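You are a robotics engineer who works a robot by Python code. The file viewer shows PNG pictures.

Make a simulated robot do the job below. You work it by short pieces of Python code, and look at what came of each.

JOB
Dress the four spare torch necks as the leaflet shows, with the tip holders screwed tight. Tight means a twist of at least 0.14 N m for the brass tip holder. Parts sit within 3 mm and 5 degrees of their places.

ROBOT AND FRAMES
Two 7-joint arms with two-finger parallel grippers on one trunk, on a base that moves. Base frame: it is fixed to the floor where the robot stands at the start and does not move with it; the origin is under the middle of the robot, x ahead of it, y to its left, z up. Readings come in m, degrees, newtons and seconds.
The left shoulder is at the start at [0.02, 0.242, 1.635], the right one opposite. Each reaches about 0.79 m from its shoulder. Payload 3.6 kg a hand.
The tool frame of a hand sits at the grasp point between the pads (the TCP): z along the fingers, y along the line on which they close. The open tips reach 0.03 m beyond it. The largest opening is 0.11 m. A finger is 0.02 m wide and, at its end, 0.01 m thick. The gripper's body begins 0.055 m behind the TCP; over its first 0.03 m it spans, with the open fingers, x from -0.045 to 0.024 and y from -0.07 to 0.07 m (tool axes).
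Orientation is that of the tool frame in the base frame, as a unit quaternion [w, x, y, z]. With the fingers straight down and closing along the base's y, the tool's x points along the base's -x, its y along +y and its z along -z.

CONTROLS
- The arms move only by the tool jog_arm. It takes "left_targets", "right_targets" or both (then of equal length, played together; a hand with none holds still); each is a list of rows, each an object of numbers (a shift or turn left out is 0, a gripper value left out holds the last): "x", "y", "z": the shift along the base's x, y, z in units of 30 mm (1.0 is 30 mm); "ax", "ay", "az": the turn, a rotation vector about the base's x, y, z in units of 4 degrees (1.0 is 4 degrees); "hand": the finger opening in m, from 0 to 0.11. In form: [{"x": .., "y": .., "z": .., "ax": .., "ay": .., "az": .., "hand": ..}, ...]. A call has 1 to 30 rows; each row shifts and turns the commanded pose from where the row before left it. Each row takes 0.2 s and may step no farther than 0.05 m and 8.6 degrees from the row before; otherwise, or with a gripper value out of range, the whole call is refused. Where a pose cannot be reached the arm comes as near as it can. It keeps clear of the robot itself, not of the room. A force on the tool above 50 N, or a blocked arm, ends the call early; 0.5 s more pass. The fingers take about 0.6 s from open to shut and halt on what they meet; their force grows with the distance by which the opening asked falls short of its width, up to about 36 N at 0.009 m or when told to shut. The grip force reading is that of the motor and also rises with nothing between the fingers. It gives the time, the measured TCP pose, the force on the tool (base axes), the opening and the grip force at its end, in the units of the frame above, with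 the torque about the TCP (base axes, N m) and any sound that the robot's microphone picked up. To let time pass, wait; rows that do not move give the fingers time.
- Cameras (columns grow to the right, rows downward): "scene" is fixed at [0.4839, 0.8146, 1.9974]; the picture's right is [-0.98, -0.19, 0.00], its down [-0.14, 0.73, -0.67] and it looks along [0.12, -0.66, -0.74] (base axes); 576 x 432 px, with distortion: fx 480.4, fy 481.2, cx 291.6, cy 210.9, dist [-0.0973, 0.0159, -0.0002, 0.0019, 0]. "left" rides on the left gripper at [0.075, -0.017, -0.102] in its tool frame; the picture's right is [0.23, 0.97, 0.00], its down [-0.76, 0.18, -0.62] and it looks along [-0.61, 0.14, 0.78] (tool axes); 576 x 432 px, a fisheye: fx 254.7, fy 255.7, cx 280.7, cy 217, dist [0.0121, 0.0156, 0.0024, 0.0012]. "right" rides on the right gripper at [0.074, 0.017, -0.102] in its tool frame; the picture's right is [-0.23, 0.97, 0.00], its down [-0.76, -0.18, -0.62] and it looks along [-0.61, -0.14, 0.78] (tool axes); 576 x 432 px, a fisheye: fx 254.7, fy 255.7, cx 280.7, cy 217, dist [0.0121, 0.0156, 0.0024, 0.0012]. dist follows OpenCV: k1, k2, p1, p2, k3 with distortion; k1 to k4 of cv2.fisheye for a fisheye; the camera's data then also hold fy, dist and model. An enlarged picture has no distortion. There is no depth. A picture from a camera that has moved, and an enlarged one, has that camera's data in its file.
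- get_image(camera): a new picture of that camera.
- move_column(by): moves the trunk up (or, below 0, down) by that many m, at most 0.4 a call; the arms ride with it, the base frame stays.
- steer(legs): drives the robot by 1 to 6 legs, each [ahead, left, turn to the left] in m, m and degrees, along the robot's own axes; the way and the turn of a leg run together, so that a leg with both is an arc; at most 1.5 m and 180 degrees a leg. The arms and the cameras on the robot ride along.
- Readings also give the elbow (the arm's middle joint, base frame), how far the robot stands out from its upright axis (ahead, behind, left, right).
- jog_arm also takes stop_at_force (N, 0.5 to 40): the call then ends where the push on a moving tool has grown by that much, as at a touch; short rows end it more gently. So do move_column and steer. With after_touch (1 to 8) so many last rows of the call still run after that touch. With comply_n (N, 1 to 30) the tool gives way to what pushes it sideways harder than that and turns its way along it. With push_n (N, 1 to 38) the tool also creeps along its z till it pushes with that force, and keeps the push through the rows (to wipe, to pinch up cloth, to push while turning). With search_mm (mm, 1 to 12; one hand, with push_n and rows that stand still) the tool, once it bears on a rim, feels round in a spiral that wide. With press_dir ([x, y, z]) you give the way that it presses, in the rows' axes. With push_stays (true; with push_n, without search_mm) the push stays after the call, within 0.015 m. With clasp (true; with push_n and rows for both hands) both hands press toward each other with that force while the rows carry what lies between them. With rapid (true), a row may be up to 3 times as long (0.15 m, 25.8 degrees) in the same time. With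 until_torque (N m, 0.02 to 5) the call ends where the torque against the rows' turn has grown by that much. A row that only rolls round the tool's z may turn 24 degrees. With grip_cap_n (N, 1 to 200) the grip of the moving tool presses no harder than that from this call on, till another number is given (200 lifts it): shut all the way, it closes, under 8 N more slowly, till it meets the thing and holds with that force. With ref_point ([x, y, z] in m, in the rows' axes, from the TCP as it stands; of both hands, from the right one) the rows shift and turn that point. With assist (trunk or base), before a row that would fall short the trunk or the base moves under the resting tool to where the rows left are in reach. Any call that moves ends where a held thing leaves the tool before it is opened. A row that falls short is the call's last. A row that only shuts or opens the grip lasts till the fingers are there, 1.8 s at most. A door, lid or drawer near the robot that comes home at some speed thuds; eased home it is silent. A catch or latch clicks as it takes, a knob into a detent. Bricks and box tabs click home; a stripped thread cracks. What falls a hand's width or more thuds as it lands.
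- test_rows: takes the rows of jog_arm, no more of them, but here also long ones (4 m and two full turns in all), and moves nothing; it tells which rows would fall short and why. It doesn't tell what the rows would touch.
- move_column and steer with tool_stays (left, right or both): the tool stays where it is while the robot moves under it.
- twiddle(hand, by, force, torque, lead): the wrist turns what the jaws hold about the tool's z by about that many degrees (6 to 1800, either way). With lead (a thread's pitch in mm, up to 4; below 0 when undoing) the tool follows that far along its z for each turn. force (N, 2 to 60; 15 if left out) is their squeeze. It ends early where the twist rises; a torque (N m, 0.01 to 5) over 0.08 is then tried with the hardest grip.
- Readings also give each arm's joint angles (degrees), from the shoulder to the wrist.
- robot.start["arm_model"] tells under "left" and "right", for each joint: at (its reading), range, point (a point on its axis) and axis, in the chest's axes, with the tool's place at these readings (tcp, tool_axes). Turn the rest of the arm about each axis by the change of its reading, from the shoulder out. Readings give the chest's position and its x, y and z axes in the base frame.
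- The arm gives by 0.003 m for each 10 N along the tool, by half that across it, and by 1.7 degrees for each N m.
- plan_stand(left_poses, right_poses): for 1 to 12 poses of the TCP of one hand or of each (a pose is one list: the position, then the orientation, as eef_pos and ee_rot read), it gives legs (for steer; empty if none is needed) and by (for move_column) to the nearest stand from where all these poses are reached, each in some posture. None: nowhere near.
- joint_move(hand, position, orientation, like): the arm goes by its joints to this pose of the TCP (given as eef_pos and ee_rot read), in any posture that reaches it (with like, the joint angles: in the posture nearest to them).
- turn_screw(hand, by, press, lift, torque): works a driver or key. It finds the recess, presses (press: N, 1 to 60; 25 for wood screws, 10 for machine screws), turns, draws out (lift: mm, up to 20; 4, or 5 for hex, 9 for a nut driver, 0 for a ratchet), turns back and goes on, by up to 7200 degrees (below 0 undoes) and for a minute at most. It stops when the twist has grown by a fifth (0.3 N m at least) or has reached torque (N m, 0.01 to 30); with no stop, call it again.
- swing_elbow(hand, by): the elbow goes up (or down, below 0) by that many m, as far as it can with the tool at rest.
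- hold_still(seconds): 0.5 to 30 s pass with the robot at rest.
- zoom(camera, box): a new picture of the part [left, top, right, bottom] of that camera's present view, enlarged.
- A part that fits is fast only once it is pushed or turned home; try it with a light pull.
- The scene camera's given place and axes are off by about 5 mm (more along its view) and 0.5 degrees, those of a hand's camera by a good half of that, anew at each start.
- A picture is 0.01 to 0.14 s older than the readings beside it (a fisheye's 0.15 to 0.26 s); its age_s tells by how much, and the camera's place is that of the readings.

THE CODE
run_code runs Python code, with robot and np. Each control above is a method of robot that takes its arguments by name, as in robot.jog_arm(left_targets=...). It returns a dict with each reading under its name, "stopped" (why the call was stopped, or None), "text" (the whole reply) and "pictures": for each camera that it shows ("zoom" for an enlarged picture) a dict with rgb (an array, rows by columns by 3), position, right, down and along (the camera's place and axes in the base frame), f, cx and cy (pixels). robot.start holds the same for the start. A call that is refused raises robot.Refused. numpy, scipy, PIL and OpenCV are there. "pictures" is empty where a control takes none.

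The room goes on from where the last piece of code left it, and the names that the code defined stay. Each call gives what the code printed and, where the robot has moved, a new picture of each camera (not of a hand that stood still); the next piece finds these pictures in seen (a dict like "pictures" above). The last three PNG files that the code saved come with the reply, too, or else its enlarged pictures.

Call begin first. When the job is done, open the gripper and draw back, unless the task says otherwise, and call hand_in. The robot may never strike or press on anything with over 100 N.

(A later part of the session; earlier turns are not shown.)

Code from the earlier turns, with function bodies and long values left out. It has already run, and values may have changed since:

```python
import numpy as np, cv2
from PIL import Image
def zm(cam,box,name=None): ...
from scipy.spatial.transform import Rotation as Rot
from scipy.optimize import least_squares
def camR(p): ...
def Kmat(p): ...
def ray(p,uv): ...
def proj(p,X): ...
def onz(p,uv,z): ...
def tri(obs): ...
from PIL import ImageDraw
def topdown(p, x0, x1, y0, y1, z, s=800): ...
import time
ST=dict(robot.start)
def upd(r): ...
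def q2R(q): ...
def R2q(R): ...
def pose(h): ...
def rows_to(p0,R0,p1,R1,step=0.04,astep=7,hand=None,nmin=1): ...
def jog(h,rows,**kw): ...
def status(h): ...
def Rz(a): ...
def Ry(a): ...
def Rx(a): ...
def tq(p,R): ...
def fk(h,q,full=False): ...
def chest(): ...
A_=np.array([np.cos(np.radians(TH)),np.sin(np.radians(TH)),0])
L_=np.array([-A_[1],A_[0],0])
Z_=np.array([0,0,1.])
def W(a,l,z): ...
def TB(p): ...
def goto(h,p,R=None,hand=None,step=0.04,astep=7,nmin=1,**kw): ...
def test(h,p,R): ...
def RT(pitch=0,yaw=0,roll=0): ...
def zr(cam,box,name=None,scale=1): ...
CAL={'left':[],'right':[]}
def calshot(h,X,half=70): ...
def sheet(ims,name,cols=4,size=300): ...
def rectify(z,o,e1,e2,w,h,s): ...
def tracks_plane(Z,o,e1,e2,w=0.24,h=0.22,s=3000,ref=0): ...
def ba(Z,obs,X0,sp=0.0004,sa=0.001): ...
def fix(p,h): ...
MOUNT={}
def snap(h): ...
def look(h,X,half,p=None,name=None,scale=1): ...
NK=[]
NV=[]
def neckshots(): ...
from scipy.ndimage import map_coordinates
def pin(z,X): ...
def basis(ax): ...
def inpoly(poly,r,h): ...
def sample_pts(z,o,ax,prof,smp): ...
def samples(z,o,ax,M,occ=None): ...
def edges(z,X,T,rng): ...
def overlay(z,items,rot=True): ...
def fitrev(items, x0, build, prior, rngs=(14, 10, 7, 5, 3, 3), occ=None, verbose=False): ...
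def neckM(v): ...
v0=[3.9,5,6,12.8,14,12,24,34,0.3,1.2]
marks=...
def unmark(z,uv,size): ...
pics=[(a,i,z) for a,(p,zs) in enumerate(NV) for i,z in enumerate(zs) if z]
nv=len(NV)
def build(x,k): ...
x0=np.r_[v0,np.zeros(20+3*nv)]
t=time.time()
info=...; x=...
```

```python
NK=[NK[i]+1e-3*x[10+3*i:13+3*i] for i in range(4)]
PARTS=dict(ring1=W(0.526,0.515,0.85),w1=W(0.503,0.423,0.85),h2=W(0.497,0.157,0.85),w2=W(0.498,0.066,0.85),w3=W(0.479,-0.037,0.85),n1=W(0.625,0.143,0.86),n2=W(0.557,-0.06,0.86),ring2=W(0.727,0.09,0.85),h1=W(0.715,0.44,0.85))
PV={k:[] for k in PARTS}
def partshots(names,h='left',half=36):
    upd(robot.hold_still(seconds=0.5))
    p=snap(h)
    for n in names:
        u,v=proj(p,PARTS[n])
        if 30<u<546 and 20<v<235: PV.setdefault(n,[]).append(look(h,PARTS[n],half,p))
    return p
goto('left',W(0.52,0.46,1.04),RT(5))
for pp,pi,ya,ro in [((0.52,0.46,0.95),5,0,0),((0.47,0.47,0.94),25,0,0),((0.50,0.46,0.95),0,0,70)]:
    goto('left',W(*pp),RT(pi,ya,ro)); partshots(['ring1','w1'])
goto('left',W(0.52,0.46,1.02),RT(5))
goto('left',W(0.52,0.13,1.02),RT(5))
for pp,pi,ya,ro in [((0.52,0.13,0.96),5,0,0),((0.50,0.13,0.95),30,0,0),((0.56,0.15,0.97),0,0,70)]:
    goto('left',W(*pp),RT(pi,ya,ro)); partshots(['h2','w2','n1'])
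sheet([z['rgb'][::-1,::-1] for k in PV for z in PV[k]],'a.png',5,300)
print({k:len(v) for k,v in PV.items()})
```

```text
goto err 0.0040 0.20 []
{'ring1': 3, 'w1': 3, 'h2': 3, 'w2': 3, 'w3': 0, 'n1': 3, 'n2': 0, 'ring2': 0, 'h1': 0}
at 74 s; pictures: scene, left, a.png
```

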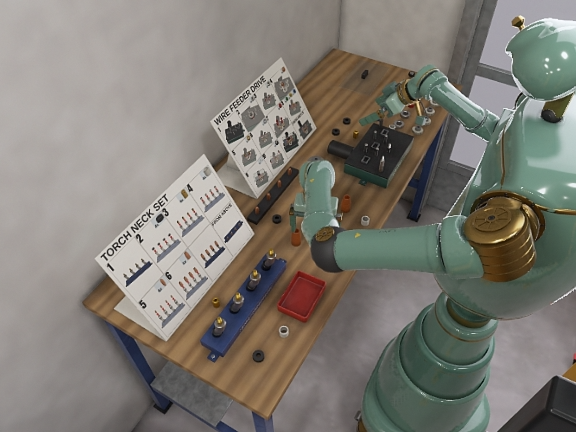

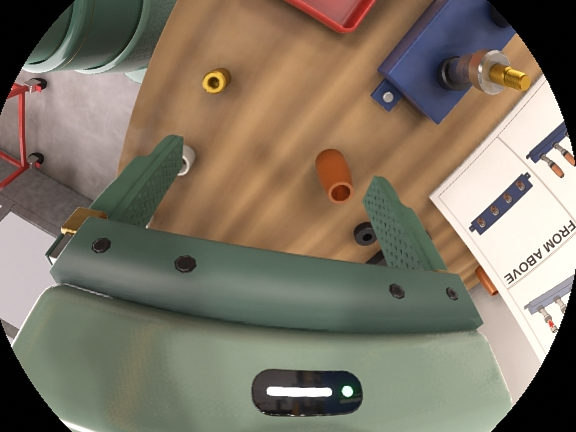

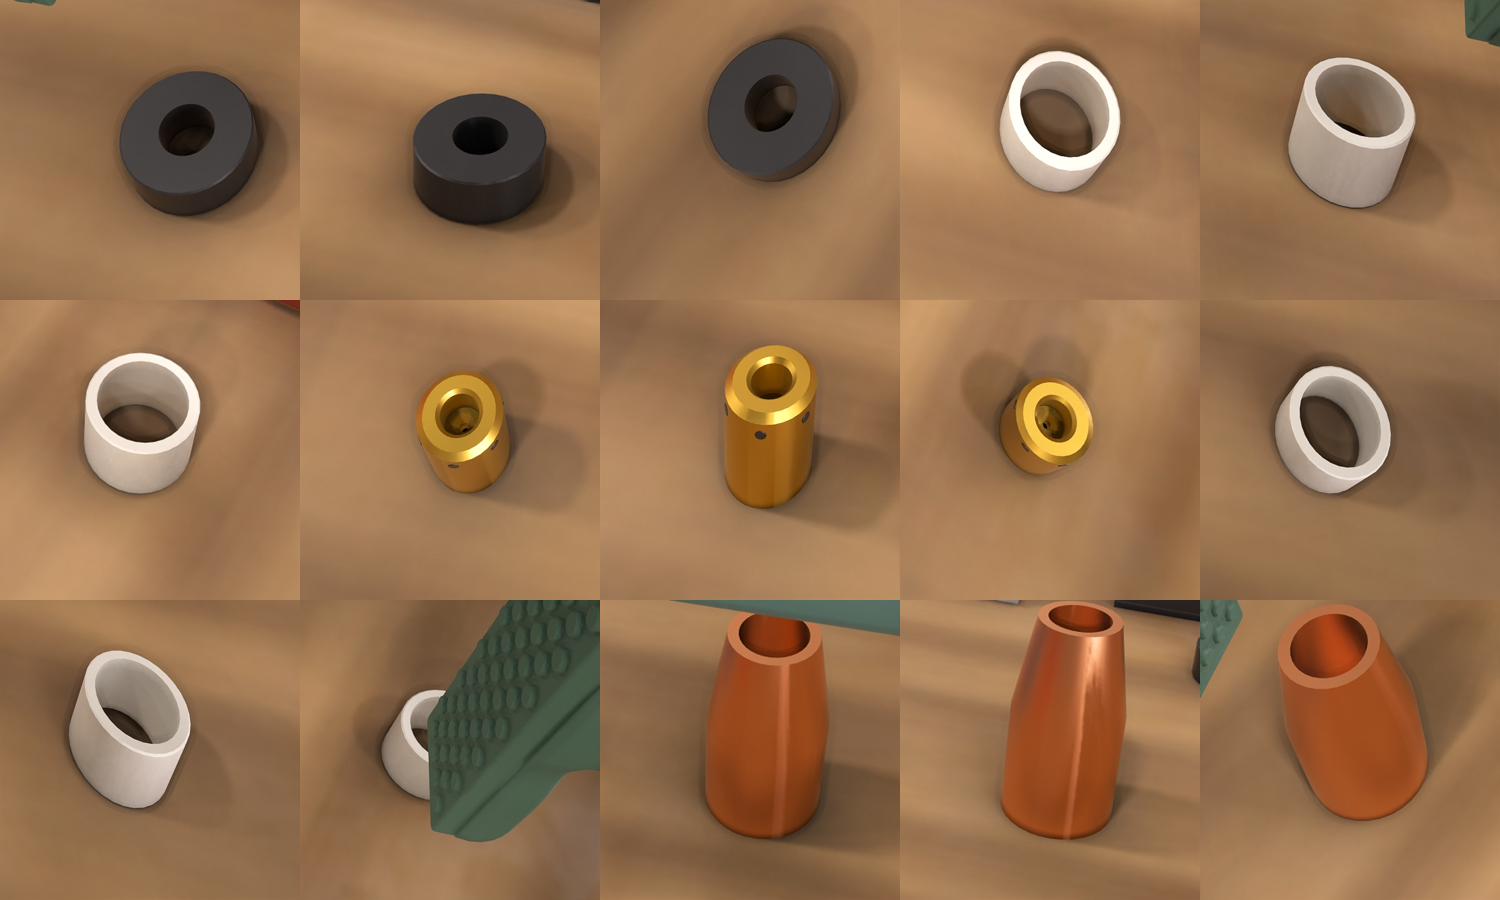

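```python
def tubeM(v):
    ri,ro,H=v;return dict(prof=[(ri,0),(ro-0.4,0),(ro,-0.4),(ro,-H+0.4),(ro-0.4,-H),(ri,-H)],circ=[0,2,3],sil=[2])
def holdM(v):
    ri,rt,ro,H,c=v;return dict(prof=[(ri-0.8,-0.8),(ri,0),(rt,0),(ro,-c),(ro,-H+0.5),(ro-.5,-H),(ri-0.8,-H)],circ=[1,2,3,4],sil=[3])
def nozM(v):
    ri,rt,ro,H,hc=v;return dict(prof=[(ri,0),(rt,0),(ro,-hc),(ro,-H+0.5),(ro-.5,-H),(ri,-H)],circ=[0,1,3],sil=[1,2])
def fitshape(zs,mk,fM,v0,size=300,rngs=(20,14,10,7,5,3,3)):
    X,e=tri([(z,unmark(z,uv,size)) for z,uv in zip(zs,mk)]);n=len(v0);v0=np.array(v0,float)
    b=lambda x,k:(X+1e-3*(x[n:n+3]+x[n+3+3*k:n+6+3*k]),Z_,fM(x[:n]))
    x,info=fitrev(zs,np.r_[v0,np.zeros(3+3*len(zs))],b,lambda x:np.r_[(x[:n]-v0)/2,x[n:n+3]/3,x[n+3:]/0.6],rngs=rngs)
    print(info,'dims',x[:n],'top',TB(X+1e-3*x[n:n+3]),'tri',TB(X),x[n+3:])
    return x[:n],X+1e-3*x[n:n+3],[overlay(z,[b(x,k)]) for k,z in enumerate(zs)]
ims=[];DIM={}
DIM['ring'],PARTS['ring1'],o=fitshape(PV['ring1'],[(186,130),(480,135),(770,103)],tubeM,[6.3,15,12]);ims+=o
DIM['w'],PARTS['w1'],o=fitshape(PV['w1'],[(1063,109),(1358,101),(142,402)],tubeM,[9.5,12,20]);ims+=o
DIM['h'],PARTS['h2'],o=fitshape(PV['h2'],[(459,412),(772,378),(1052,418)],holdM,[5,7.5,9,27,1.5]);ims+=o
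DIM['n'],PARTS['n1'],o=fitshape(PV['n1'],[(774,635),(1081,619),(1329,646)],nozM,[8,10,15,62,25]);ims+=o
sheet(ims,'a.png',4,380)
```

```text
{'inl': 0.93, 'rms': 0.34, 'n': 601} dims [ 6.2925 15.051  12.2685] top [0.5286 0.5098 0.8509] tri [0.5285 0.5099 0.8508] [ 0.0603 -0.1906  0.6019 -0.0956  0.8221 -0.1368  0.036  -0.6378 -0.4628]
{'inl': 0.99, 'rms': 0.21, 'n': 665} dims [ 9.8077 12.2539 20.0277] top [0.5066 0.4192 0.8587] tri [0.5067 0.4193 0.8579] [ 0.1917 -0.2626  0.3614 -0.2472  0.9239  0.2547  0.0505 -0.6638 -0.5826]
{'inl': 0.95, 'rms': 0.32, 'n': 694} dims [ 5.1669  7.9706  9.4526 27.6157  1.5945] top [0.4968 0.1554 0.8672] tri [0.4971 0.1555 0.8662] [-0.0936 -0.2708  0.3798  0.4294 -0.3104 -0.4156 -0.349   0.5821  0.0736]
{'inl': 0.93, 'rms': 0.35, 'n': 902} dims [ 8.1404 10.7658 15.1513 56.6096 26.1526] top [0.6284 0.1396 0.8958] tri [0.6282 0.1395 0.8954] [ 0.055  -0.3762  0.0081  0.4576 -0.3351 -0.1905 -0.5032  0.7158  0.1988]
at 74 s; pictures: a.png
```

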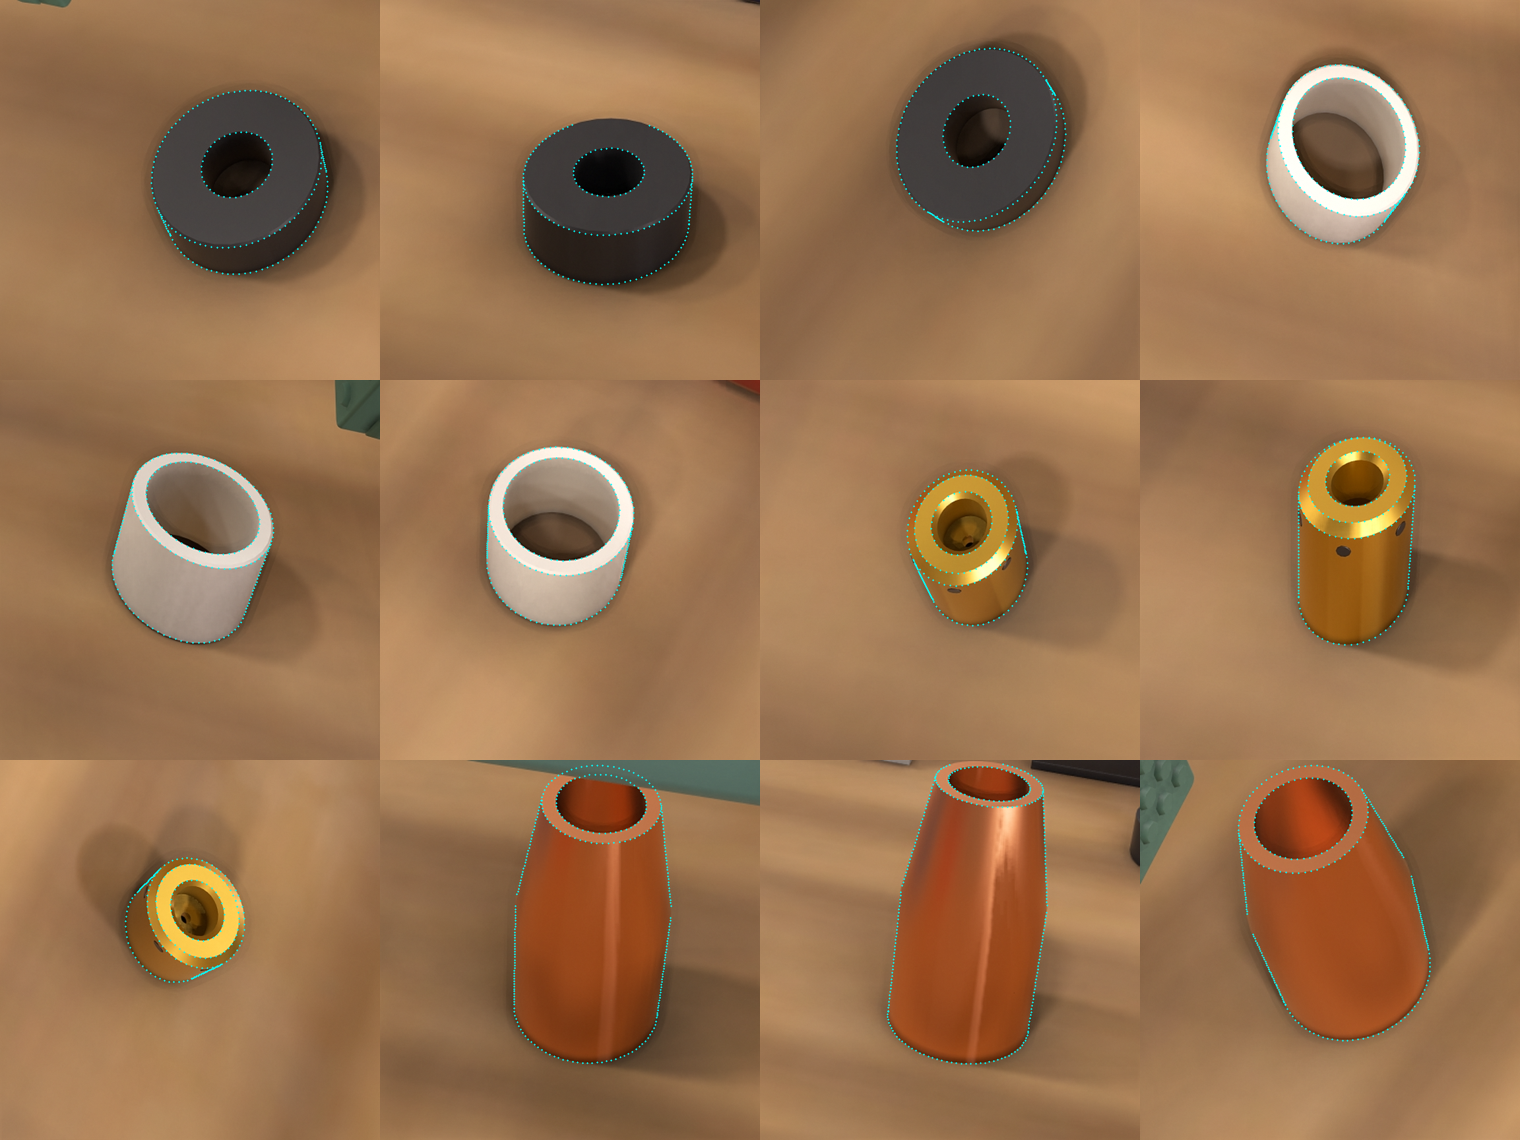

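```python
TZ=0.839
allp=[p for p,z in CAL['left']]+[p for p,z in NV]+PV['ring1']+PV['h2']
def mountavg(allp):
    ms=[]
    for p in allp:
        c,R=p.get('raw',(p['position'],camR(p)));ms.append((p['tool'][1].T@(c-p['tool'][0]),p['tool'][1].T@R))
    print(len(ms),np.mean([m[0] for m in ms],0)*1e3,np.std([m[0] for m in ms],0)*1e3)
    return (np.mean([m[0] for m in ms],0),Rot.from_matrix([m[1] for m in ms]).mean().as_matrix())
MOUNT['left']=mountavg(allp);print(MOUNT['left'][1])
def toolof(p):
    c,R=p['raw'];m,Rm=MOUNT[p['hand']];Rt=R@Rm.T;return c-Rt@m,Rt
def intool(p):
    # the same picture with the camera given in the tool frame
    q=dict(p);pt,Rt=toolof(p);q['position']=Rt.T@(p['position']-pt)
    for k in('right','down','along'): q[k]=Rt.T@p[k]
    return q
def grip(h,w,n=1,**kw): return jog(h,[dict(hand=float(w))]*n,**kw)
goto('left',W(0.54,0.20,1.02),RT(0))
ims=[]
for w in(0.03,0.0):
    grip('left',w,3);status('left')
    p=snap('left');pt,Rt=toolof(p);z=intool(look('left',pt+Rt@[0,0,0.012],55,p))
    I=Image.fromarray(z['rgb']);d=ImageDraw.Draw(I);g=ST['left_grip_width']/2
    for s in(-1,1):
        for x_ in(-0.01,0,0.01):
            for z_ in(0,0.01,0.02,0.03):
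                u,v=pin(z,[x_,s*g,z_]);d.ellipse([u-2,v-2,u+2,v+2],fill='red' if z_==0.03 else 'yellow')
    ims.append(np.array(I))
sheet(ims,'a.png',2,700)
```

```text
22 [  74.4963  -16.947  -101.5205] [0.7626 0.7291 0.7393]
[[ 0.2273 -0.7615 -0.607 ]
 [ 0.9738  0.1783  0.1411]
 [ 0.0008 -0.6232  0.782 ]]
left p [0.5737 0.0086 1.0202] F [0.4, -0.7, -0.3] T [0.0, 0.01, 0.02] w 0.0298 gf 0.0 j [68.1, 24.6, -88.7, 89.6, 98.7, -98.0, 96.4]
left p [0.5733 0.009  1.0204] F [0.1, -0.8, -0.9] T [-0.03, -0.01, 0.03] w 0.0002 gf 27.8 j [68.2, 24.7, -88.7, 89.7, 98.7, -98.0, 96.5]
at 79 s; pictures: scene, left, a.png
```

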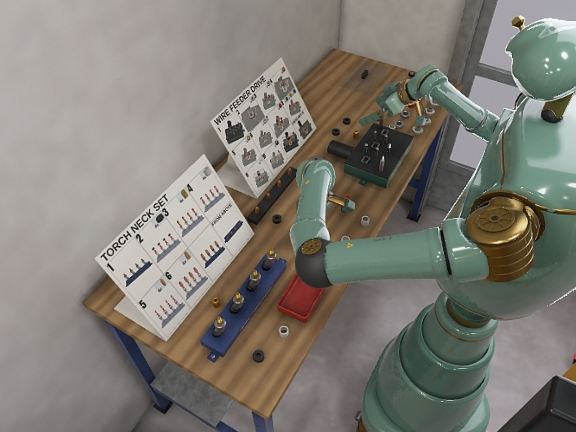

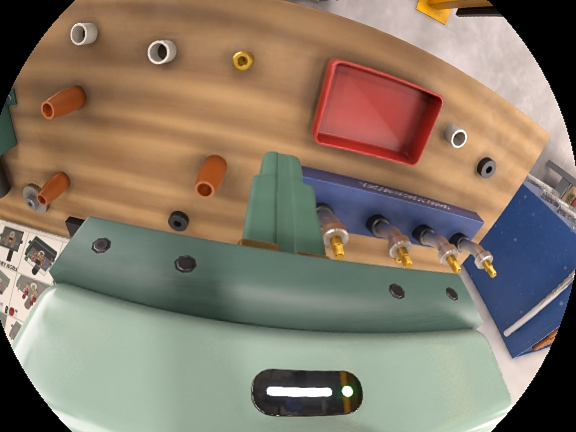

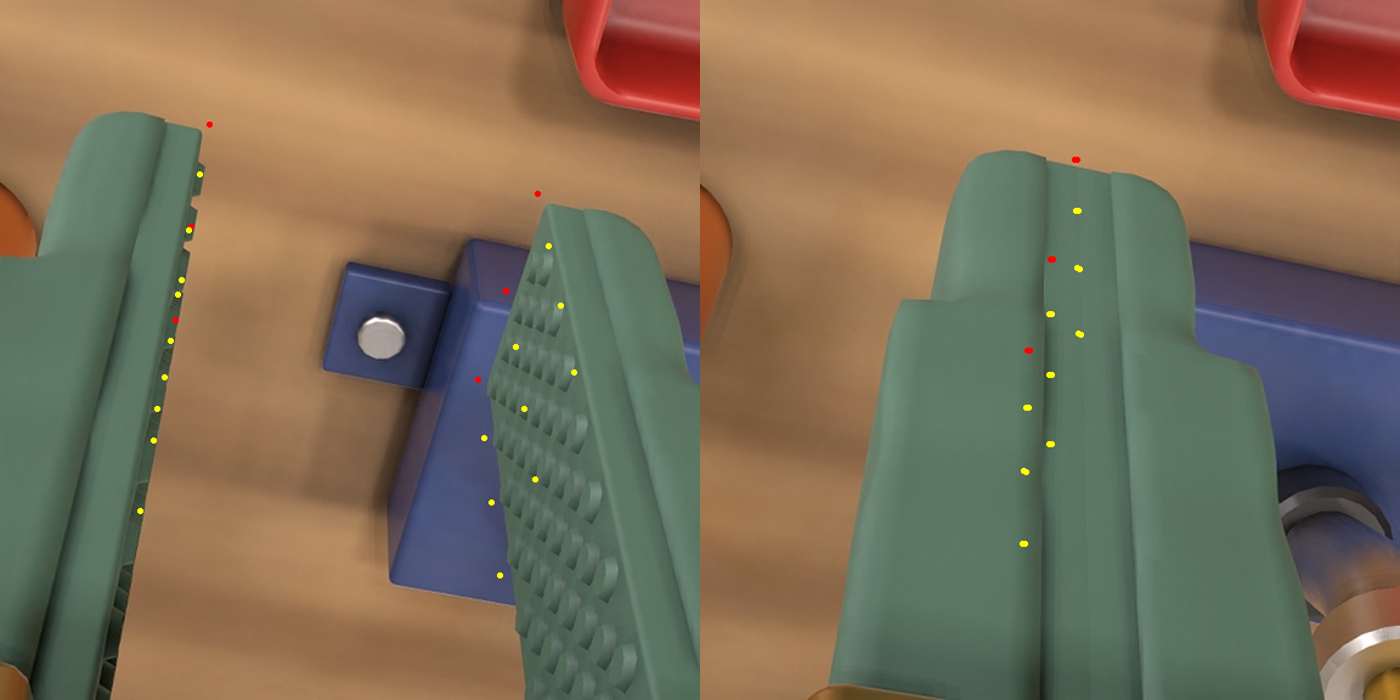

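```python
MOD=dict(ring=tubeM([6.28,15.0,12.1]),w=tubeM([9.8,12.25,20]),h=holdM([5.17,7.97,9.45,27.8,1.55]),n=nozM(DIM['n']))
HT=dict(ring=0.012,w=0.020,h=0.028,n=0.0565);OD=dict(ring=0.030,w=0.0245,h=0.019,n=0.030)
MOD['neck']=dict(prof=[(0,0),(3.93,0),(4.88,-1),(4.88,-11.5),(5.2,-11.5),(5.9,-12.3),(5.9,-23.6),(12.2,-23.6),(13.42,-24.9),(13.42,-34.0),(0,-34.0)],circ=[1,8,9],sil=[2,5,8])
def mkocc(z,width,held=None):
    pt,Rt=toolof(z);g=width/2
    def occ(z_,X):
        c=Rt.T@(z_['position']-pt);Y=(X-pt)@Rt;d=c-Y;o=np.zeros(len(X),bool)
        boxes=[((-0.012,g-0.0003,-0.06),(0.012,g+0.012,0.031)),((-0.012,-g-0.012,-0.06),(0.012,-g+0.0003,0.031)),((-0.014,g,-0.06),(0.014,g+0.019,0.012)),((-0.014,-g-0.019,-0.06),(0.014,-g,0.012)),((-0.045,-0.07,-0.2),(0.024,0.07,-0.055))]
        for lo,hi in boxes:
            with np.errstate(all='ignore'): t1=(np.array(lo)-Y)/d;t2=(np.array(hi)-Y)/d
            a=np.minimum(t1,t2).max(1);b=np.maximum(t1,t2).min(1);o|=(a<b)&(b>0.003)&(a<1)
        if held is not None:
            ho,hax,hM=held;pr=np.array(hM['prof']);dn=d/np.linalg.norm(d,axis=1)[:,None]
            Q=Y[:,None,:]+dn[:,None,:]*np.arange(0.001,0.14,0.001)[None,:,None]-ho
            hh=Q@hax*1e3;rr=np.sqrt(np.maximum((Q**2).sum(-1)*1e6-hh**2,0))
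            o|=((rr<pr[:,0].max()+0.6)&(hh<0.6)&(hh>pr[:,1].min()-0.6)).any(1)
        return o
    return occ
def coarse(z,o,ax,M,occ,rad):
    s,X,T=samples(z,o,ax,M,occ)
    f=cv2.GaussianBlur(np.sqrt(z['rgb'].astype(np.float32)+8)*16,(0,0),2.0)
    gx=np.pad(cv2.Sobel(f,cv2.CV_32F,1,0)/8,((rad,rad),(rad,rad),(0,0)));gy=np.pad(cv2.Sobel(f,cv2.CV_32F,0,1)/8,((rad,rad),(rad,rad),(0,0)))
    uv=pin(z,X);t=pin(z,X+T*1e-4)-uv;t/=np.linalg.norm(t,axis=1)[:,None];acc=0
    for (u,v),(tx,ty) in zip(np.round(uv).astype(int),t):
        a=gx[v:v+2*rad+1:2,u:u+2*rad+1:2];b=gy[v:v+2*rad+1:2,u:u+2*rad+1:2]
        acc=acc+np.minimum(np.linalg.norm(-ty*a+tx*b,axis=-1),4)-0.7*np.minimum(np.linalg.norm(tx*a+ty*b,axis=-1),4)
    j=np.unravel_index(np.argmax(acc),acc.shape);sh=np.array([2*j[1]-rad,2*j[0]-rad])
    return sh
def locate(z,M,guess,occ=None,rad=40,sz=0.6,tilt=False,ax0=Z_):
    o=np.array(guess,float)
    for r_ in([rad,12] if rad>20 else [rad]):
        sh=coarse(z,o,ax0,M,occ,r_);o=onz(z,pin(z,o)+sh,o[2])
    e1,e2,_=basis(ax0)
    b=lambda x,k:(o+1e-3*x[:3],ax0+(0.01*(x[3]*e1+x[4]*e2) if tilt else 0),M)
    x,info=fitrev([z],np.zeros(5),b,lambda x:np.r_[x[:2]/5,x[2]/sz,x[3:]/5],rngs=(7,5,3,3),occ=occ)
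    X,ax,_=b(x,0);return X,ax/np.linalg.norm(ax),info,overlay(z,[(X,ax,M,occ)])
IM=[]
def see(M,guess,half=40,rad=40,held=None,h='left',p=None,sz=0.6,tag=''):
    if p is None:
        upd(robot.hold_still(seconds=0.5));p=snap(h)
    pr=np.array(M['prof']);z=look(h,np.array(guess)+[0,0,pr[:,1].min()/2e3],half,p)
    X,ax,info,ov=locate(z,M,guess,mkocc(z,ST[h+'_grip_width'],held),rad,sz);IM.append(ov)
    pt,Rt=toolof(z);print(tag,'at',TB(X),'rel mm',TB(X-pt)*1e3,info)
    return X,X-pt,z
def show(cols=4,size=380):
    if IM: sheet(IM,'a.png',min(cols,len(IM)),size)
    IM.clear()
def shift(h,d,R=None,step=0.04,nmin=1,hand=None,**kw):
    return jog(h,rows_to(np.zeros(3),np.eye(3),np.array(d,float),np.eye(3) if R is None else R,step,7,hand,nmin),**kw)
grip('left',0.05,3)
goto('left',NK[1]+[0,0,0.07],RT(0))
see(MOD['neck'],NK[1])
for d in([0,0,0],[0.001,0,0],[0,0.001,0],[-0.001,-0.001,0],[0,0,-0.02],[0,0,-0.015]):
    shift('left',W(*d));see(MOD['neck'],NK[1],tag=str(d));print('   ',TB(pose('left')[0]),TB(pose('left')[1][:,2]))
show()
```

```text
goto err 0.0034 0.17 []
 at [0.6283 0.4378 0.9637] rel mm [ -0.6394  -0.4215 -71.8008] {'inl': 0.91, 'rms': 0.38, 'n': 214}
[0, 0, 0] at [0.6282 0.4379 0.9637] rel mm [ -0.639   -0.2784 -71.7936] {'inl': 0.93, 'rms': 0.39, 'n': 214}
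    [0.628  0.4374 1.0351] [-0.0023  0.0016 -1.    ]
[0.001, 0, 0] at [0.6278 0.4376 0.9636] rel mm [ -1.6944  -0.5388 -71.6541] {'inl': 0.93, 'rms': 0.41, 'n': 214}
    [0.6295 0.4383 1.0349] [-0.0023  0.0016 -1.    ]
[0, 0.001, 0] at [0.6277 0.4377 0.9639] rel mm [ -1.7031  -0.4365 -71.338 ] {'inl': 0.92, 'rms': 0.42, 'n': 214}
    [0.6294 0.4382 1.0349] [-0.0023  0.0016 -1.    ]
[-0.001, -0.001, 0] at [0.628  0.4375 0.9636] rel mm [ -0.6947  -0.743  -71.0629] {'inl': 0.91, 'rms': 0.39, 'n': 214}
    [0.6292 0.4373 1.0341] [-0.0023  0.0016 -1.    ]
[0, 0, -0.02] at [0.6265 0.4375 0.9627] rel mm [ -1.011   -0.5922 -50.7137] {'inl': 0.93, 'rms': 0.38, 'n': 211}
    [0.6297 0.4375 1.0144] [-0.0023  0.0016 -1.    ]
[0, 0, -0.015] at [0.6282 0.4373 0.9634] rel mm [ -0.3162  -0.4213 -34.9907] {'inl': 0.93, 'rms': 0.43, 'n': 210}
    [0.6282 0.4382 0.9989] [-0.0003  0.002  -1.    ]
at 89 s; pictures: scene, left, a.png
```

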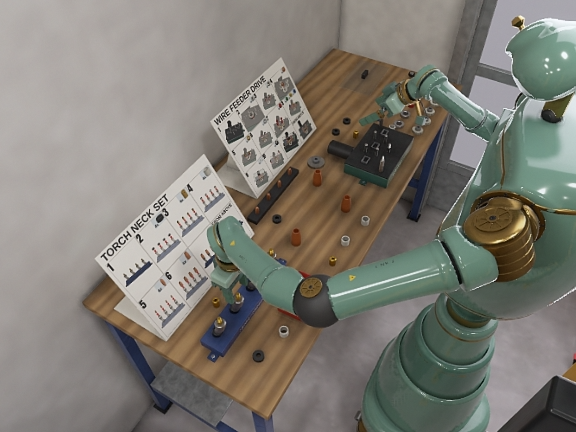

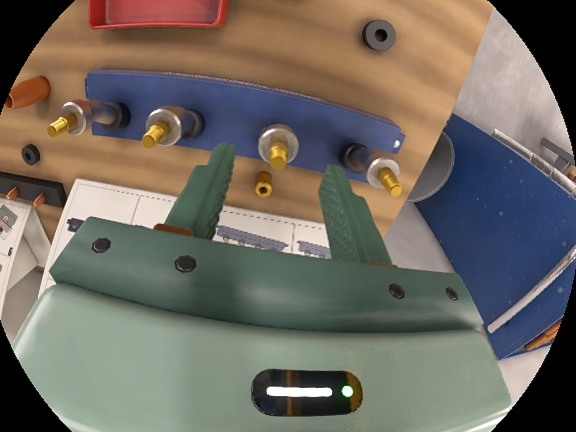

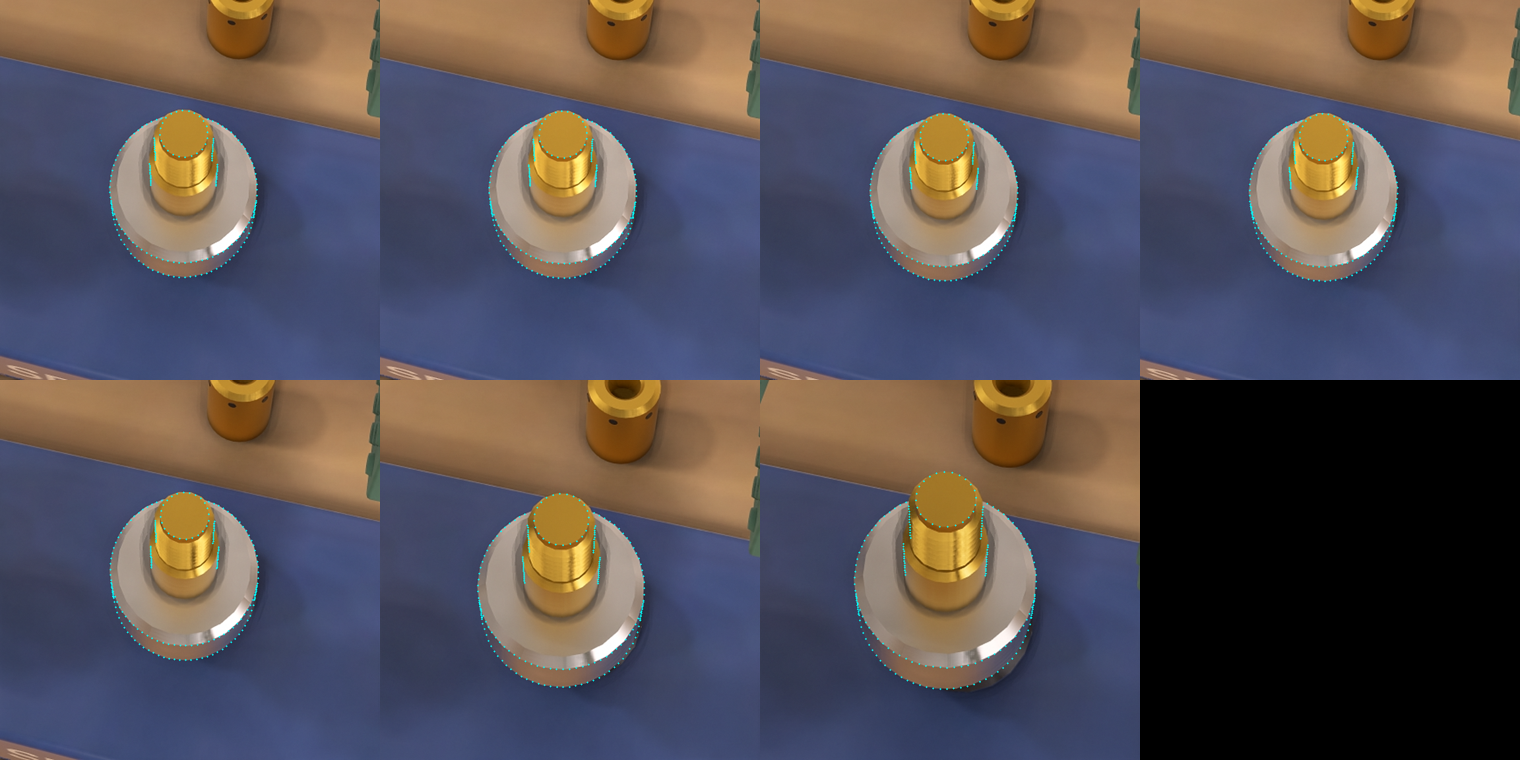

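```python
H_='left'
SAFE=1.06
def travel(p,R,hand=None,zs=None):
    zs=zs or SAFE
    p0,R0=pose(H_)
    if p0[2]<zs-0.005: shift(H_,[0,0,zs-p0[2]])
    p0,R0=pose(H_)
    q=np.array([p[0],p[1],max(zs,p[2])])
    t=test(H_,q,R)
    if 'every row' not in t: raise RuntimeError(t)
    goto(H_,q,R,hand=hand)
    if p[2]<q[2]-0.002:
        t=test(H_,p,R)
        if 'every row' not in t: raise RuntimeError(t)
        goto(H_,p,R)
def level(z,R):
    return R@toolof(z)[1].T
def approach(name,kind,tipz,R=None,extra=0.014,hover=0.02,rad=70,zs=None):
    # tipz: height of the finger tips over the part's foot
    R=RT(0) if R is None else R
    X=PARTS[name].copy()
    travel(X+[0,0,0.03+hover],R,hand=OD[kind]+extra,zs=zs)
    X,rel,z=see(MOD[kind],X,half=45,rad=rad,tag=name);PARTS[name]=X
    shift(H_,[rel[0],rel[1],0],level(z,R))
    X,rel,z=see(MOD[kind],X,rad=20,tag=name)
    return rel
def lower(name,kind,tipz,rel,tol=0.0006):
    X=PARTS[name];want=-(0.03+tipz-HT[kind])
    r=shift(H_,[rel[0],rel[1],rel[2]-want],step=0.01,stop_at_force=6)
    for i in range(3):
        X,rel,z=see(MOD[kind],X,rad=20,tag=name+' low')
        d=rel-[0,0,want]
        if np.linalg.norm(d[:2])<tol and abs(d[2])<0.0012: break
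        if i<2: shift(H_,d,stop_at_force=6)
    status(H_);return rel
rel=approach('ring1','ring',0.002)
rel=lower('ring1','ring',0.002,rel)
show()
```

```text
ring1 at [0.5281 0.5095 0.8505] rel mm [ -1.5184   0.0826 -50.0301] {'inl': 0.92, 'rms': 0.3, 'n': 203}
ring1 at [0.5269 0.5097 0.8516] rel mm [  0.2022   0.5851 -50.1736] {'inl': 0.92, 'rms': 0.31, 'n': 204}
ring1 low at [0.5265 0.5092 0.8507] rel mm [  0.6385   1.1068 -21.3938] {'inl': 0.93, 'rms': 0.38, 'n': 203}
ring1 low at [0.528  0.5099 0.851 ] rel mm [  0.6579  -0.0994 -19.8045] {'inl': 0.91, 'rms': 0.37, 'n': 204}
ring1 low at [0.5279 0.5099 0.851 ] rel mm [  0.568   -0.0672 -19.7575] {'inl': 0.93, 'rms': 0.39, 'n': 204}
left p [0.6667 0.3053 0.8707] F [-0.4, -0.1, 0.2] T [0.03, -0.02, -0.03] w 0.0445 gf 0.0 j [48.6, 49.6, -82.2, 66.7, 90.8, -65.7, 38.4]
at 98 s; pictures: scene, left, a.png
```

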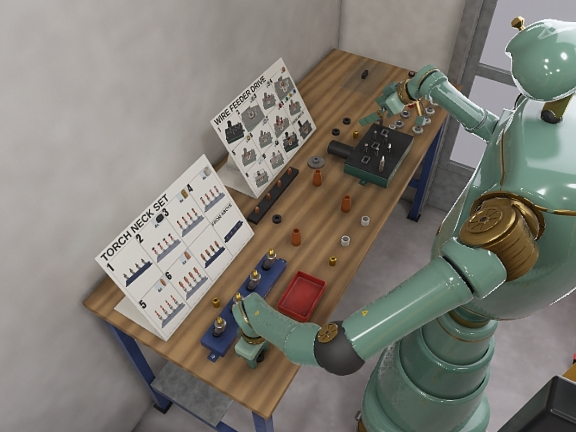

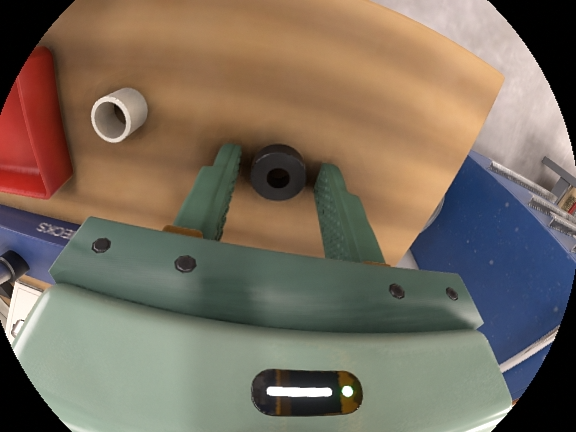

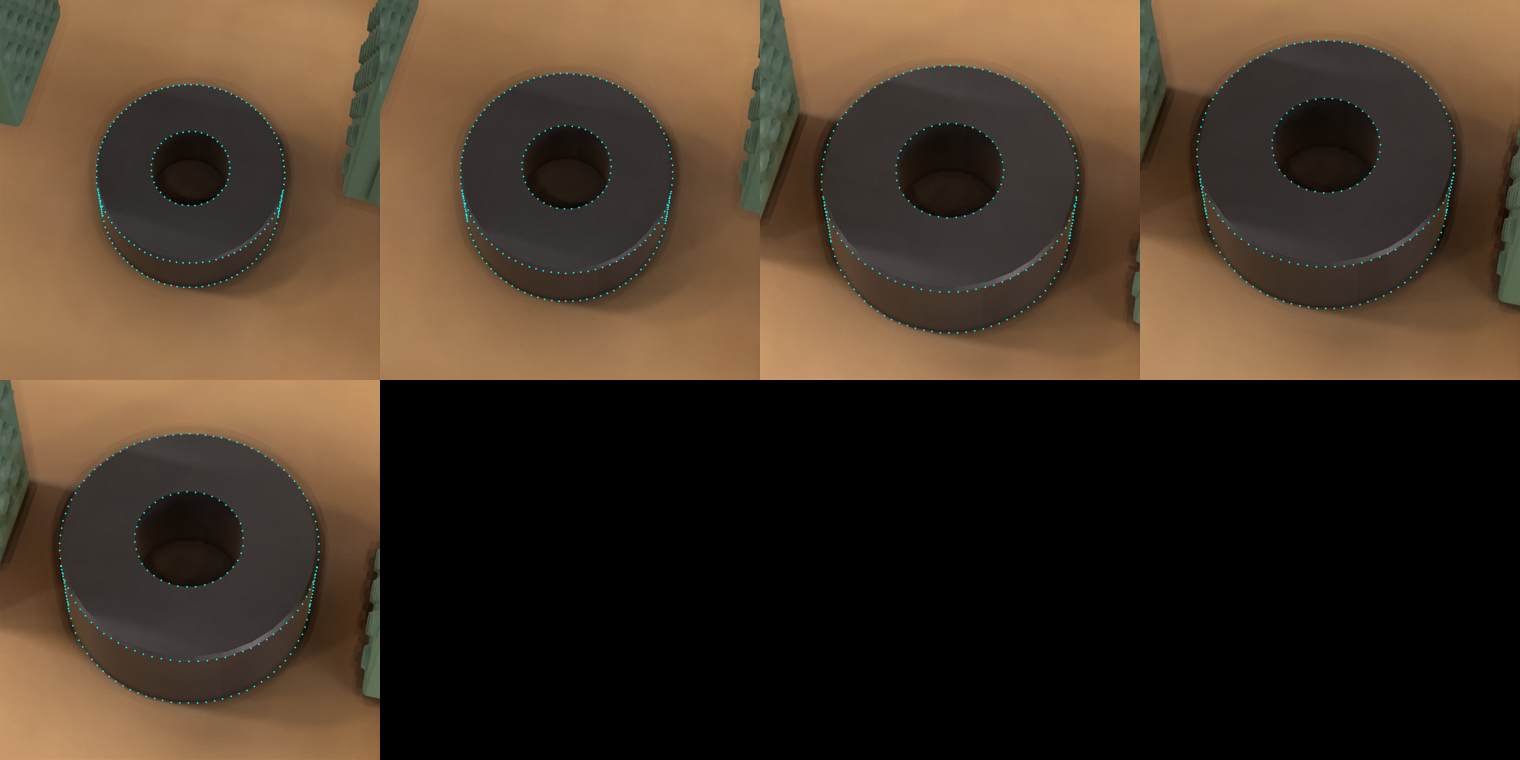

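```python
HELD={}
def seeheld(kind,top=None,half=42,tilt=True):
    upd(robot.hold_still(seconds=0.5));p=snap(H_);pt,Rt=toolof(p)
    o=HELD['o'] if top is None else np.array(top,float)
    z=look(H_,pt+Rt@(o+[0,0,HT[kind]/2]),half,p)
    X,ax,info,ov=locate(z,MOD[kind],pt+Rt@o,mkocc(z,ST[H_+'_grip_width']),rad=14,sz=0.6,tilt=tilt,ax0=-Rt[:,2]);IM.append(ov)
    HELD.update(kind=kind,o=Rt.T@(X-pt),ax=Rt.T@ax);HELD['foot']=HELD['o']-HELD['ax']*HT[kind]
    print('held top',HELD['o']*1e3,'foot',HELD['foot']*1e3,'tilt',np.degrees(HELD['ax'][:2]),info,'w',ST[H_+'_grip_width'],'gf',ST[H_+'_grasp_force'])
def take(kind,rel,cap=20,lift=0.03):
    Rt=pose(H_)[1]
    grip(H_,0.0,1,grip_cap_n=cap);upd(robot.hold_still(seconds=0.5));status(H_)
    shift(H_,[0,0,lift],step=0.01)
    o=Rt.T@rel;o[1]=0
    seeheld(kind,o)
take('ring',rel)
show()
```

```text
left p [0.6668 0.3048 0.8711] F [-0.2, 0.2, 0.4] T [0.01, -0.01, 0.04] w 0.0289 gf 17.5 j [48.7, 49.5, -82.2, 66.5, 90.9, -65.9, 38.3]
held top [-0.1501  0.2782 19.7744] foot [-0.1649  0.2716 31.7743] tilt [0.0707 0.0315] {'inl': 0.99, 'rms': 0.29, 'n': 166} w 0.0289 gf 17.6
at 101 s; pictures: scene, left, a.png
```

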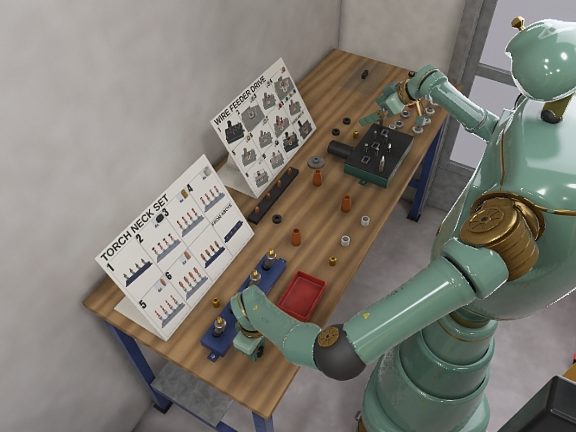

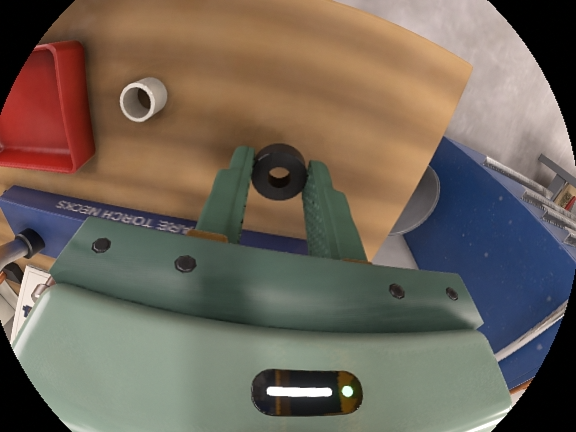

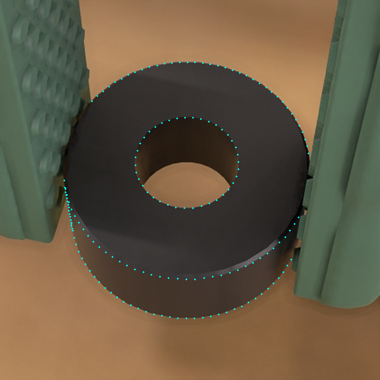

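```python
def heldocc(): return (HELD['o'],HELD['ax'],MOD[HELD['kind']])
def align(i,M,dz,gaps=(0.035,0.004),R=None,tol=0.0005,fly=True,tries=4):
    # M: model of what is on the neck, its origin dz above the stud top; gap: held foot over that origin
    R=RT(0) if R is None else R
    T=NK[i]+[0,0,dz]
    if fly: travel(T+[0,0,gaps[0]]-R@HELD['foot'],R,zs=max(SAFE,T[2]+gaps[0]+HELD['foot'][2]))
    for gi,g in enumerate(gaps):
        for k in range(tries):
            X,rel,z=see(M,T,half=44,rad=20,held=heldocc(),tag='neck%d'%i)
            Rt=toolof(z)[1];d=rel+[0,0,g]-Rt@HELD['foot']
            print('    off mm',TB(d)*1e3,'tilt',np.degrees(TB(Rt@HELD['ax'])[:2]))
            last=gi==len(gaps)-1
            if np.linalg.norm(d[:2])<(tol if last else 0.001):
                if not last: shift(H_,d+[0,0,gaps[gi+1]-g],step=0.015,stop_at_force=6)
                break
            if k<tries-1: shift(H_,d,level(z,R) if k==0 and gi==0 else None,stop_at_force=6)
            elif not last: shift(H_,d+[0,0,gaps[gi+1]-g],step=0.015,stop_at_force=6)
    return g-d[2]
gap=align(0,MOD['neck'],0);print(gap)
show()
```

```text
neck0 at [0.6287 0.5178 0.9642] rel mm [ -0.2902   2.6943 -65.2481] {'inl': 0.97, 'rms': 0.36, 'n': 177}
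    off mm [-0.2463  2.2172  1.5242] tilt [ 0.3055 -0.339 ]
neck0 at [0.628  0.5177 0.9623] rel mm [ -0.2425   0.0782 -66.0454] {'inl': 0.91, 'rms': 0.36, 'n': 187}
    off mm [-0.3785 -0.1545  0.7293] tilt [-0.0185  0.1017]
neck0 at [0.6288 0.5163 0.9634] rel mm [  0.945    1.1428 -35.838 ] {'inl': 0.95, 'rms': 0.41, 'n': 104}
    off mm [ 0.8186  0.9221 -0.0631] tilt [-0.0024  0.1236]
neck0 at [0.6281 0.5167 0.9632] rel mm [  0.1111  -0.2899 -35.2309] {'inl': 0.95, 'rms': 0.37, 'n': 105}
    off mm [-0.0301 -0.5169  0.5439] tilt [-0.0284  0.1122]
neck0 at [0.6282 0.5167 0.9632] rel mm [  0.1407  -0.2673 -35.2342] {'inl': 0.95, 'rms': 0.36, 'n': 105}
    off mm [ 0.0009 -0.4955  0.5406] tilt [-0.0261  0.11  ]
0.003459359345369138
at 109 s; pictures: scene, left, a.png
```

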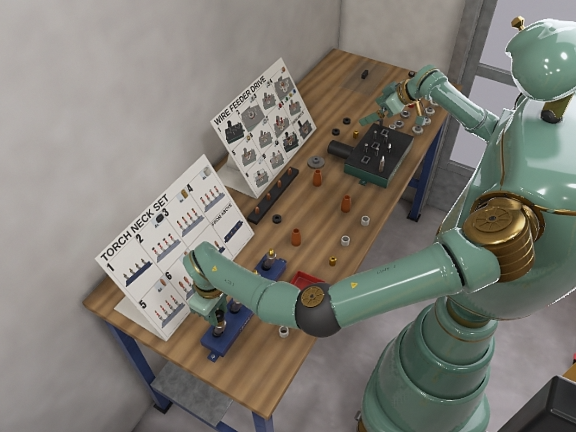

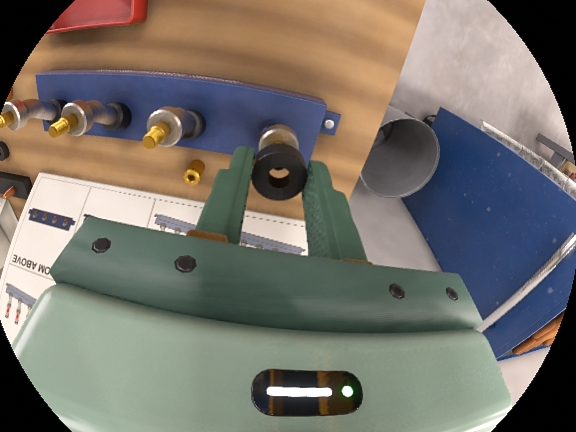

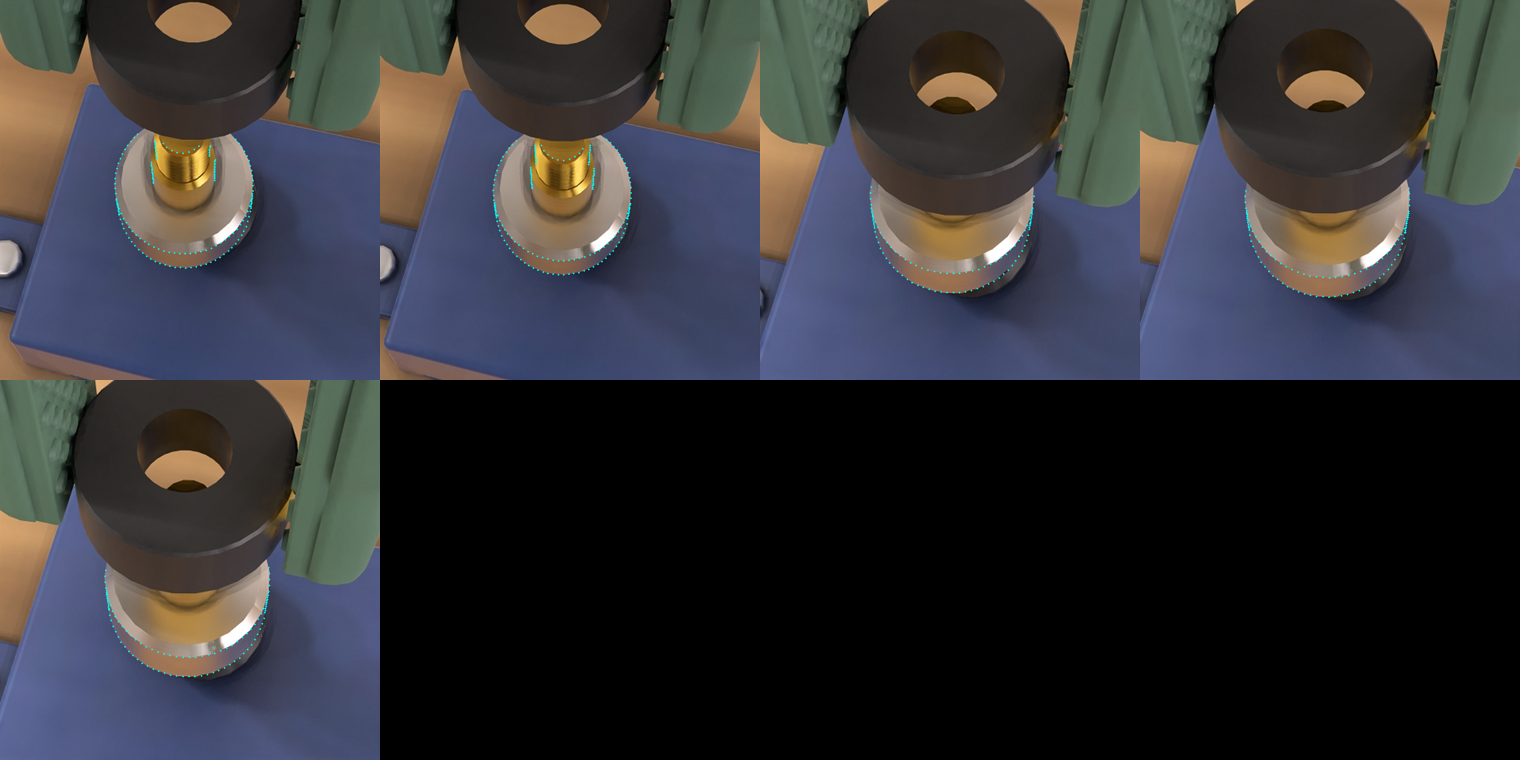

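```python
def footz(i):
    p=snap(H_);pt,Rt=toolof(p);pt=(pt+pose(H_)[0])/2
    f=pt+Rt@HELD['foot']-NK[i];print('foot vs stud top mm',TB(f)*1e3,'F',TB(ST[H_+'_contact_force']));return f[2]
shift(H_,W(0,-0.0004,-0.008),step=0.004,stop_at_force=6);footz(0)
r=shift(H_,W(0,0,-0.022),step=0.003,stop_at_force=6);print(r['text']);footz(0)
seeheld('ring');show()
```

```text
foot vs stud top mm [-0.7677 -0.3812 -3.5806] F [ 0.1993 -0.5659  0.3   ]
STOPPED: stopped in row 8 (left hand): the force on the tool changed by as much as was asked; the commanded pose now lies on the row's line, as far along as the tool got
clock: 112.5
left_eef_pos: [0.7644, 0.28, 0.9705]
left_ee_rot: [-0.001, 0.169, 0.986, -0.001]
left_contact_force: [-0.4, -2.4, 1.4]
left_ft_torque: [-0.06, 0.02, -0.05]
left_grip_width: 0.0289
left_grasp_force: 17.1
left_joint angles: [62.3, 40.7, -76.2, 49.1, 101.6, -84.5, 32.2]
left_elbow: [0.5113, 0.3767, 1.2591]
right_eef_pos: [0.4504, -0.3693, 1.1492]
right_ee_rot: [0.379, 0.155, 0.91, -0.064]
right_contact_force: [0.2, 0.4, 0.2]
right_ft_torque: [0.02, 0.04, 0.0]
right_grip_width: 0.1099
right_grasp_force: 0.1
right_joint angles: [10.1, 32.3, -4.8, 130.7, 55.9, -106.3, 57.4]
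right_elbow: [0.0857, -0.3529, 1.1227]
left joints allow a turn about the tool's z of: [200.0, -140.0]
trunk travel left (down, up): [-0.493, 0.27]
robot x, y, heading: [0.1304, 0.0618, -19.6]
stands out: [0.585, 0.28, 0.491, 0.479]
chest position: [0.1384, 0.0607, 1.3799]
chest axes: [[0.9427, -0.3324, -0.0302], [0.3325, 0.9431, 0.0004], [0.0283, -0.0104, 0.9995]]
stopped in row 8 (left hand): the force on the tool changed by as much as was asked; the commanded pose now lies on the row's line, as far along as the tool got
foot vs stud top mm [  1.0249   1.9808 -24.3696] F [ 0.4199 -2.3966  1.4   ]
held top [-0.2604  0.2772 19.9357] foot [-0.2546  0.2963 31.9357] tilt [-0.0274 -0.0914] {'inl': 0.9, 'rms': 0.38, 'n': 166} w 0.0289 gf 17.3
at 113 s; pictures: scene, left, a.png
```

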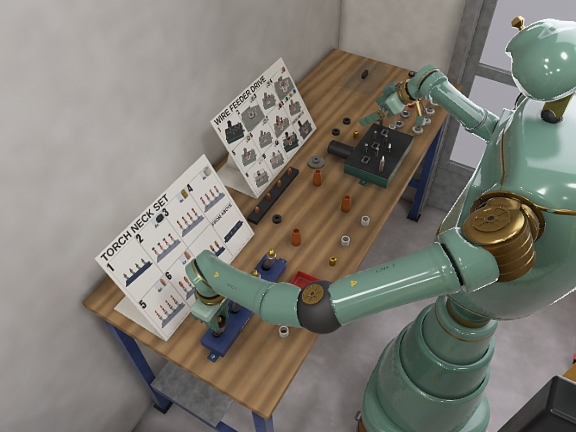

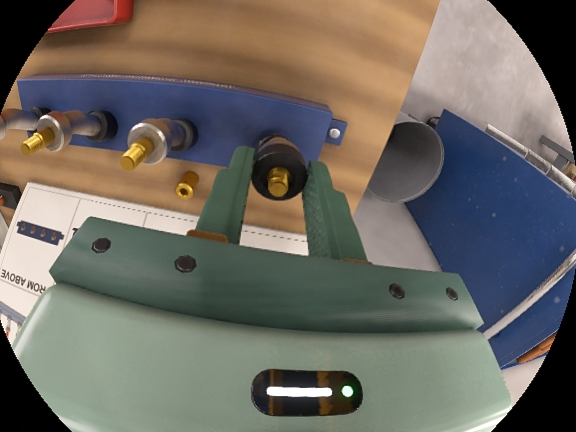

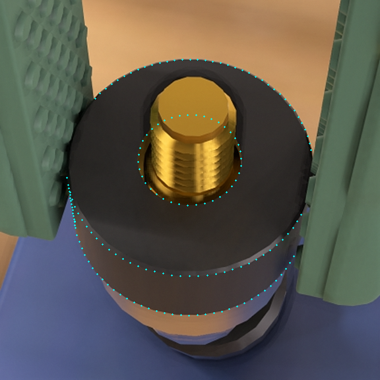

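```python
def release(kind,up=0.06,extra=0.012):
    grip(H_,OD[kind]+extra,3);shift(H_,[0,0,up],step=0.015)
release('ring',0.045)
X,rel,z=see(MOD['ring'],NK[0]+[0,0,-0.012],rad=20,sz=1.5,tag='ring on 0');print(TB(X-NK[0])*1e3)
PARTS['ring2'][2]=TZ+0.012
print(test('left',W(0.727,0.09,1.06),RT(0)),test('left',W(0.727,0.09,0.871),RT(0)))
show()
```

```text
ring on 0 at [0.6279 0.5172 0.9514] rel mm [  0.028   -0.0315 -66.0107] {'inl': 0.92, 'rms': 0.36, 'n': 203}
[  0.4028   0.9196 -11.6523]
left hand would fall short: row 4, 5 (row 4: the arm is stretched; short by 0.026 m and 0.0 degrees; the last pose is in reach with the trunk moved by -0.25 m; with assist the robot looks for a place from which the rows are in reach) left hand would fall short: row 3, 4, 5 (row 3: the arm is stretched; short by 0.039 m and 0.0 degrees; the last pose is in reach with the trunk moved by -0.35 m; with assist the robot looks for a place from which the rows are in reach)
at 116 s; pictures: scene, left, a.png
```

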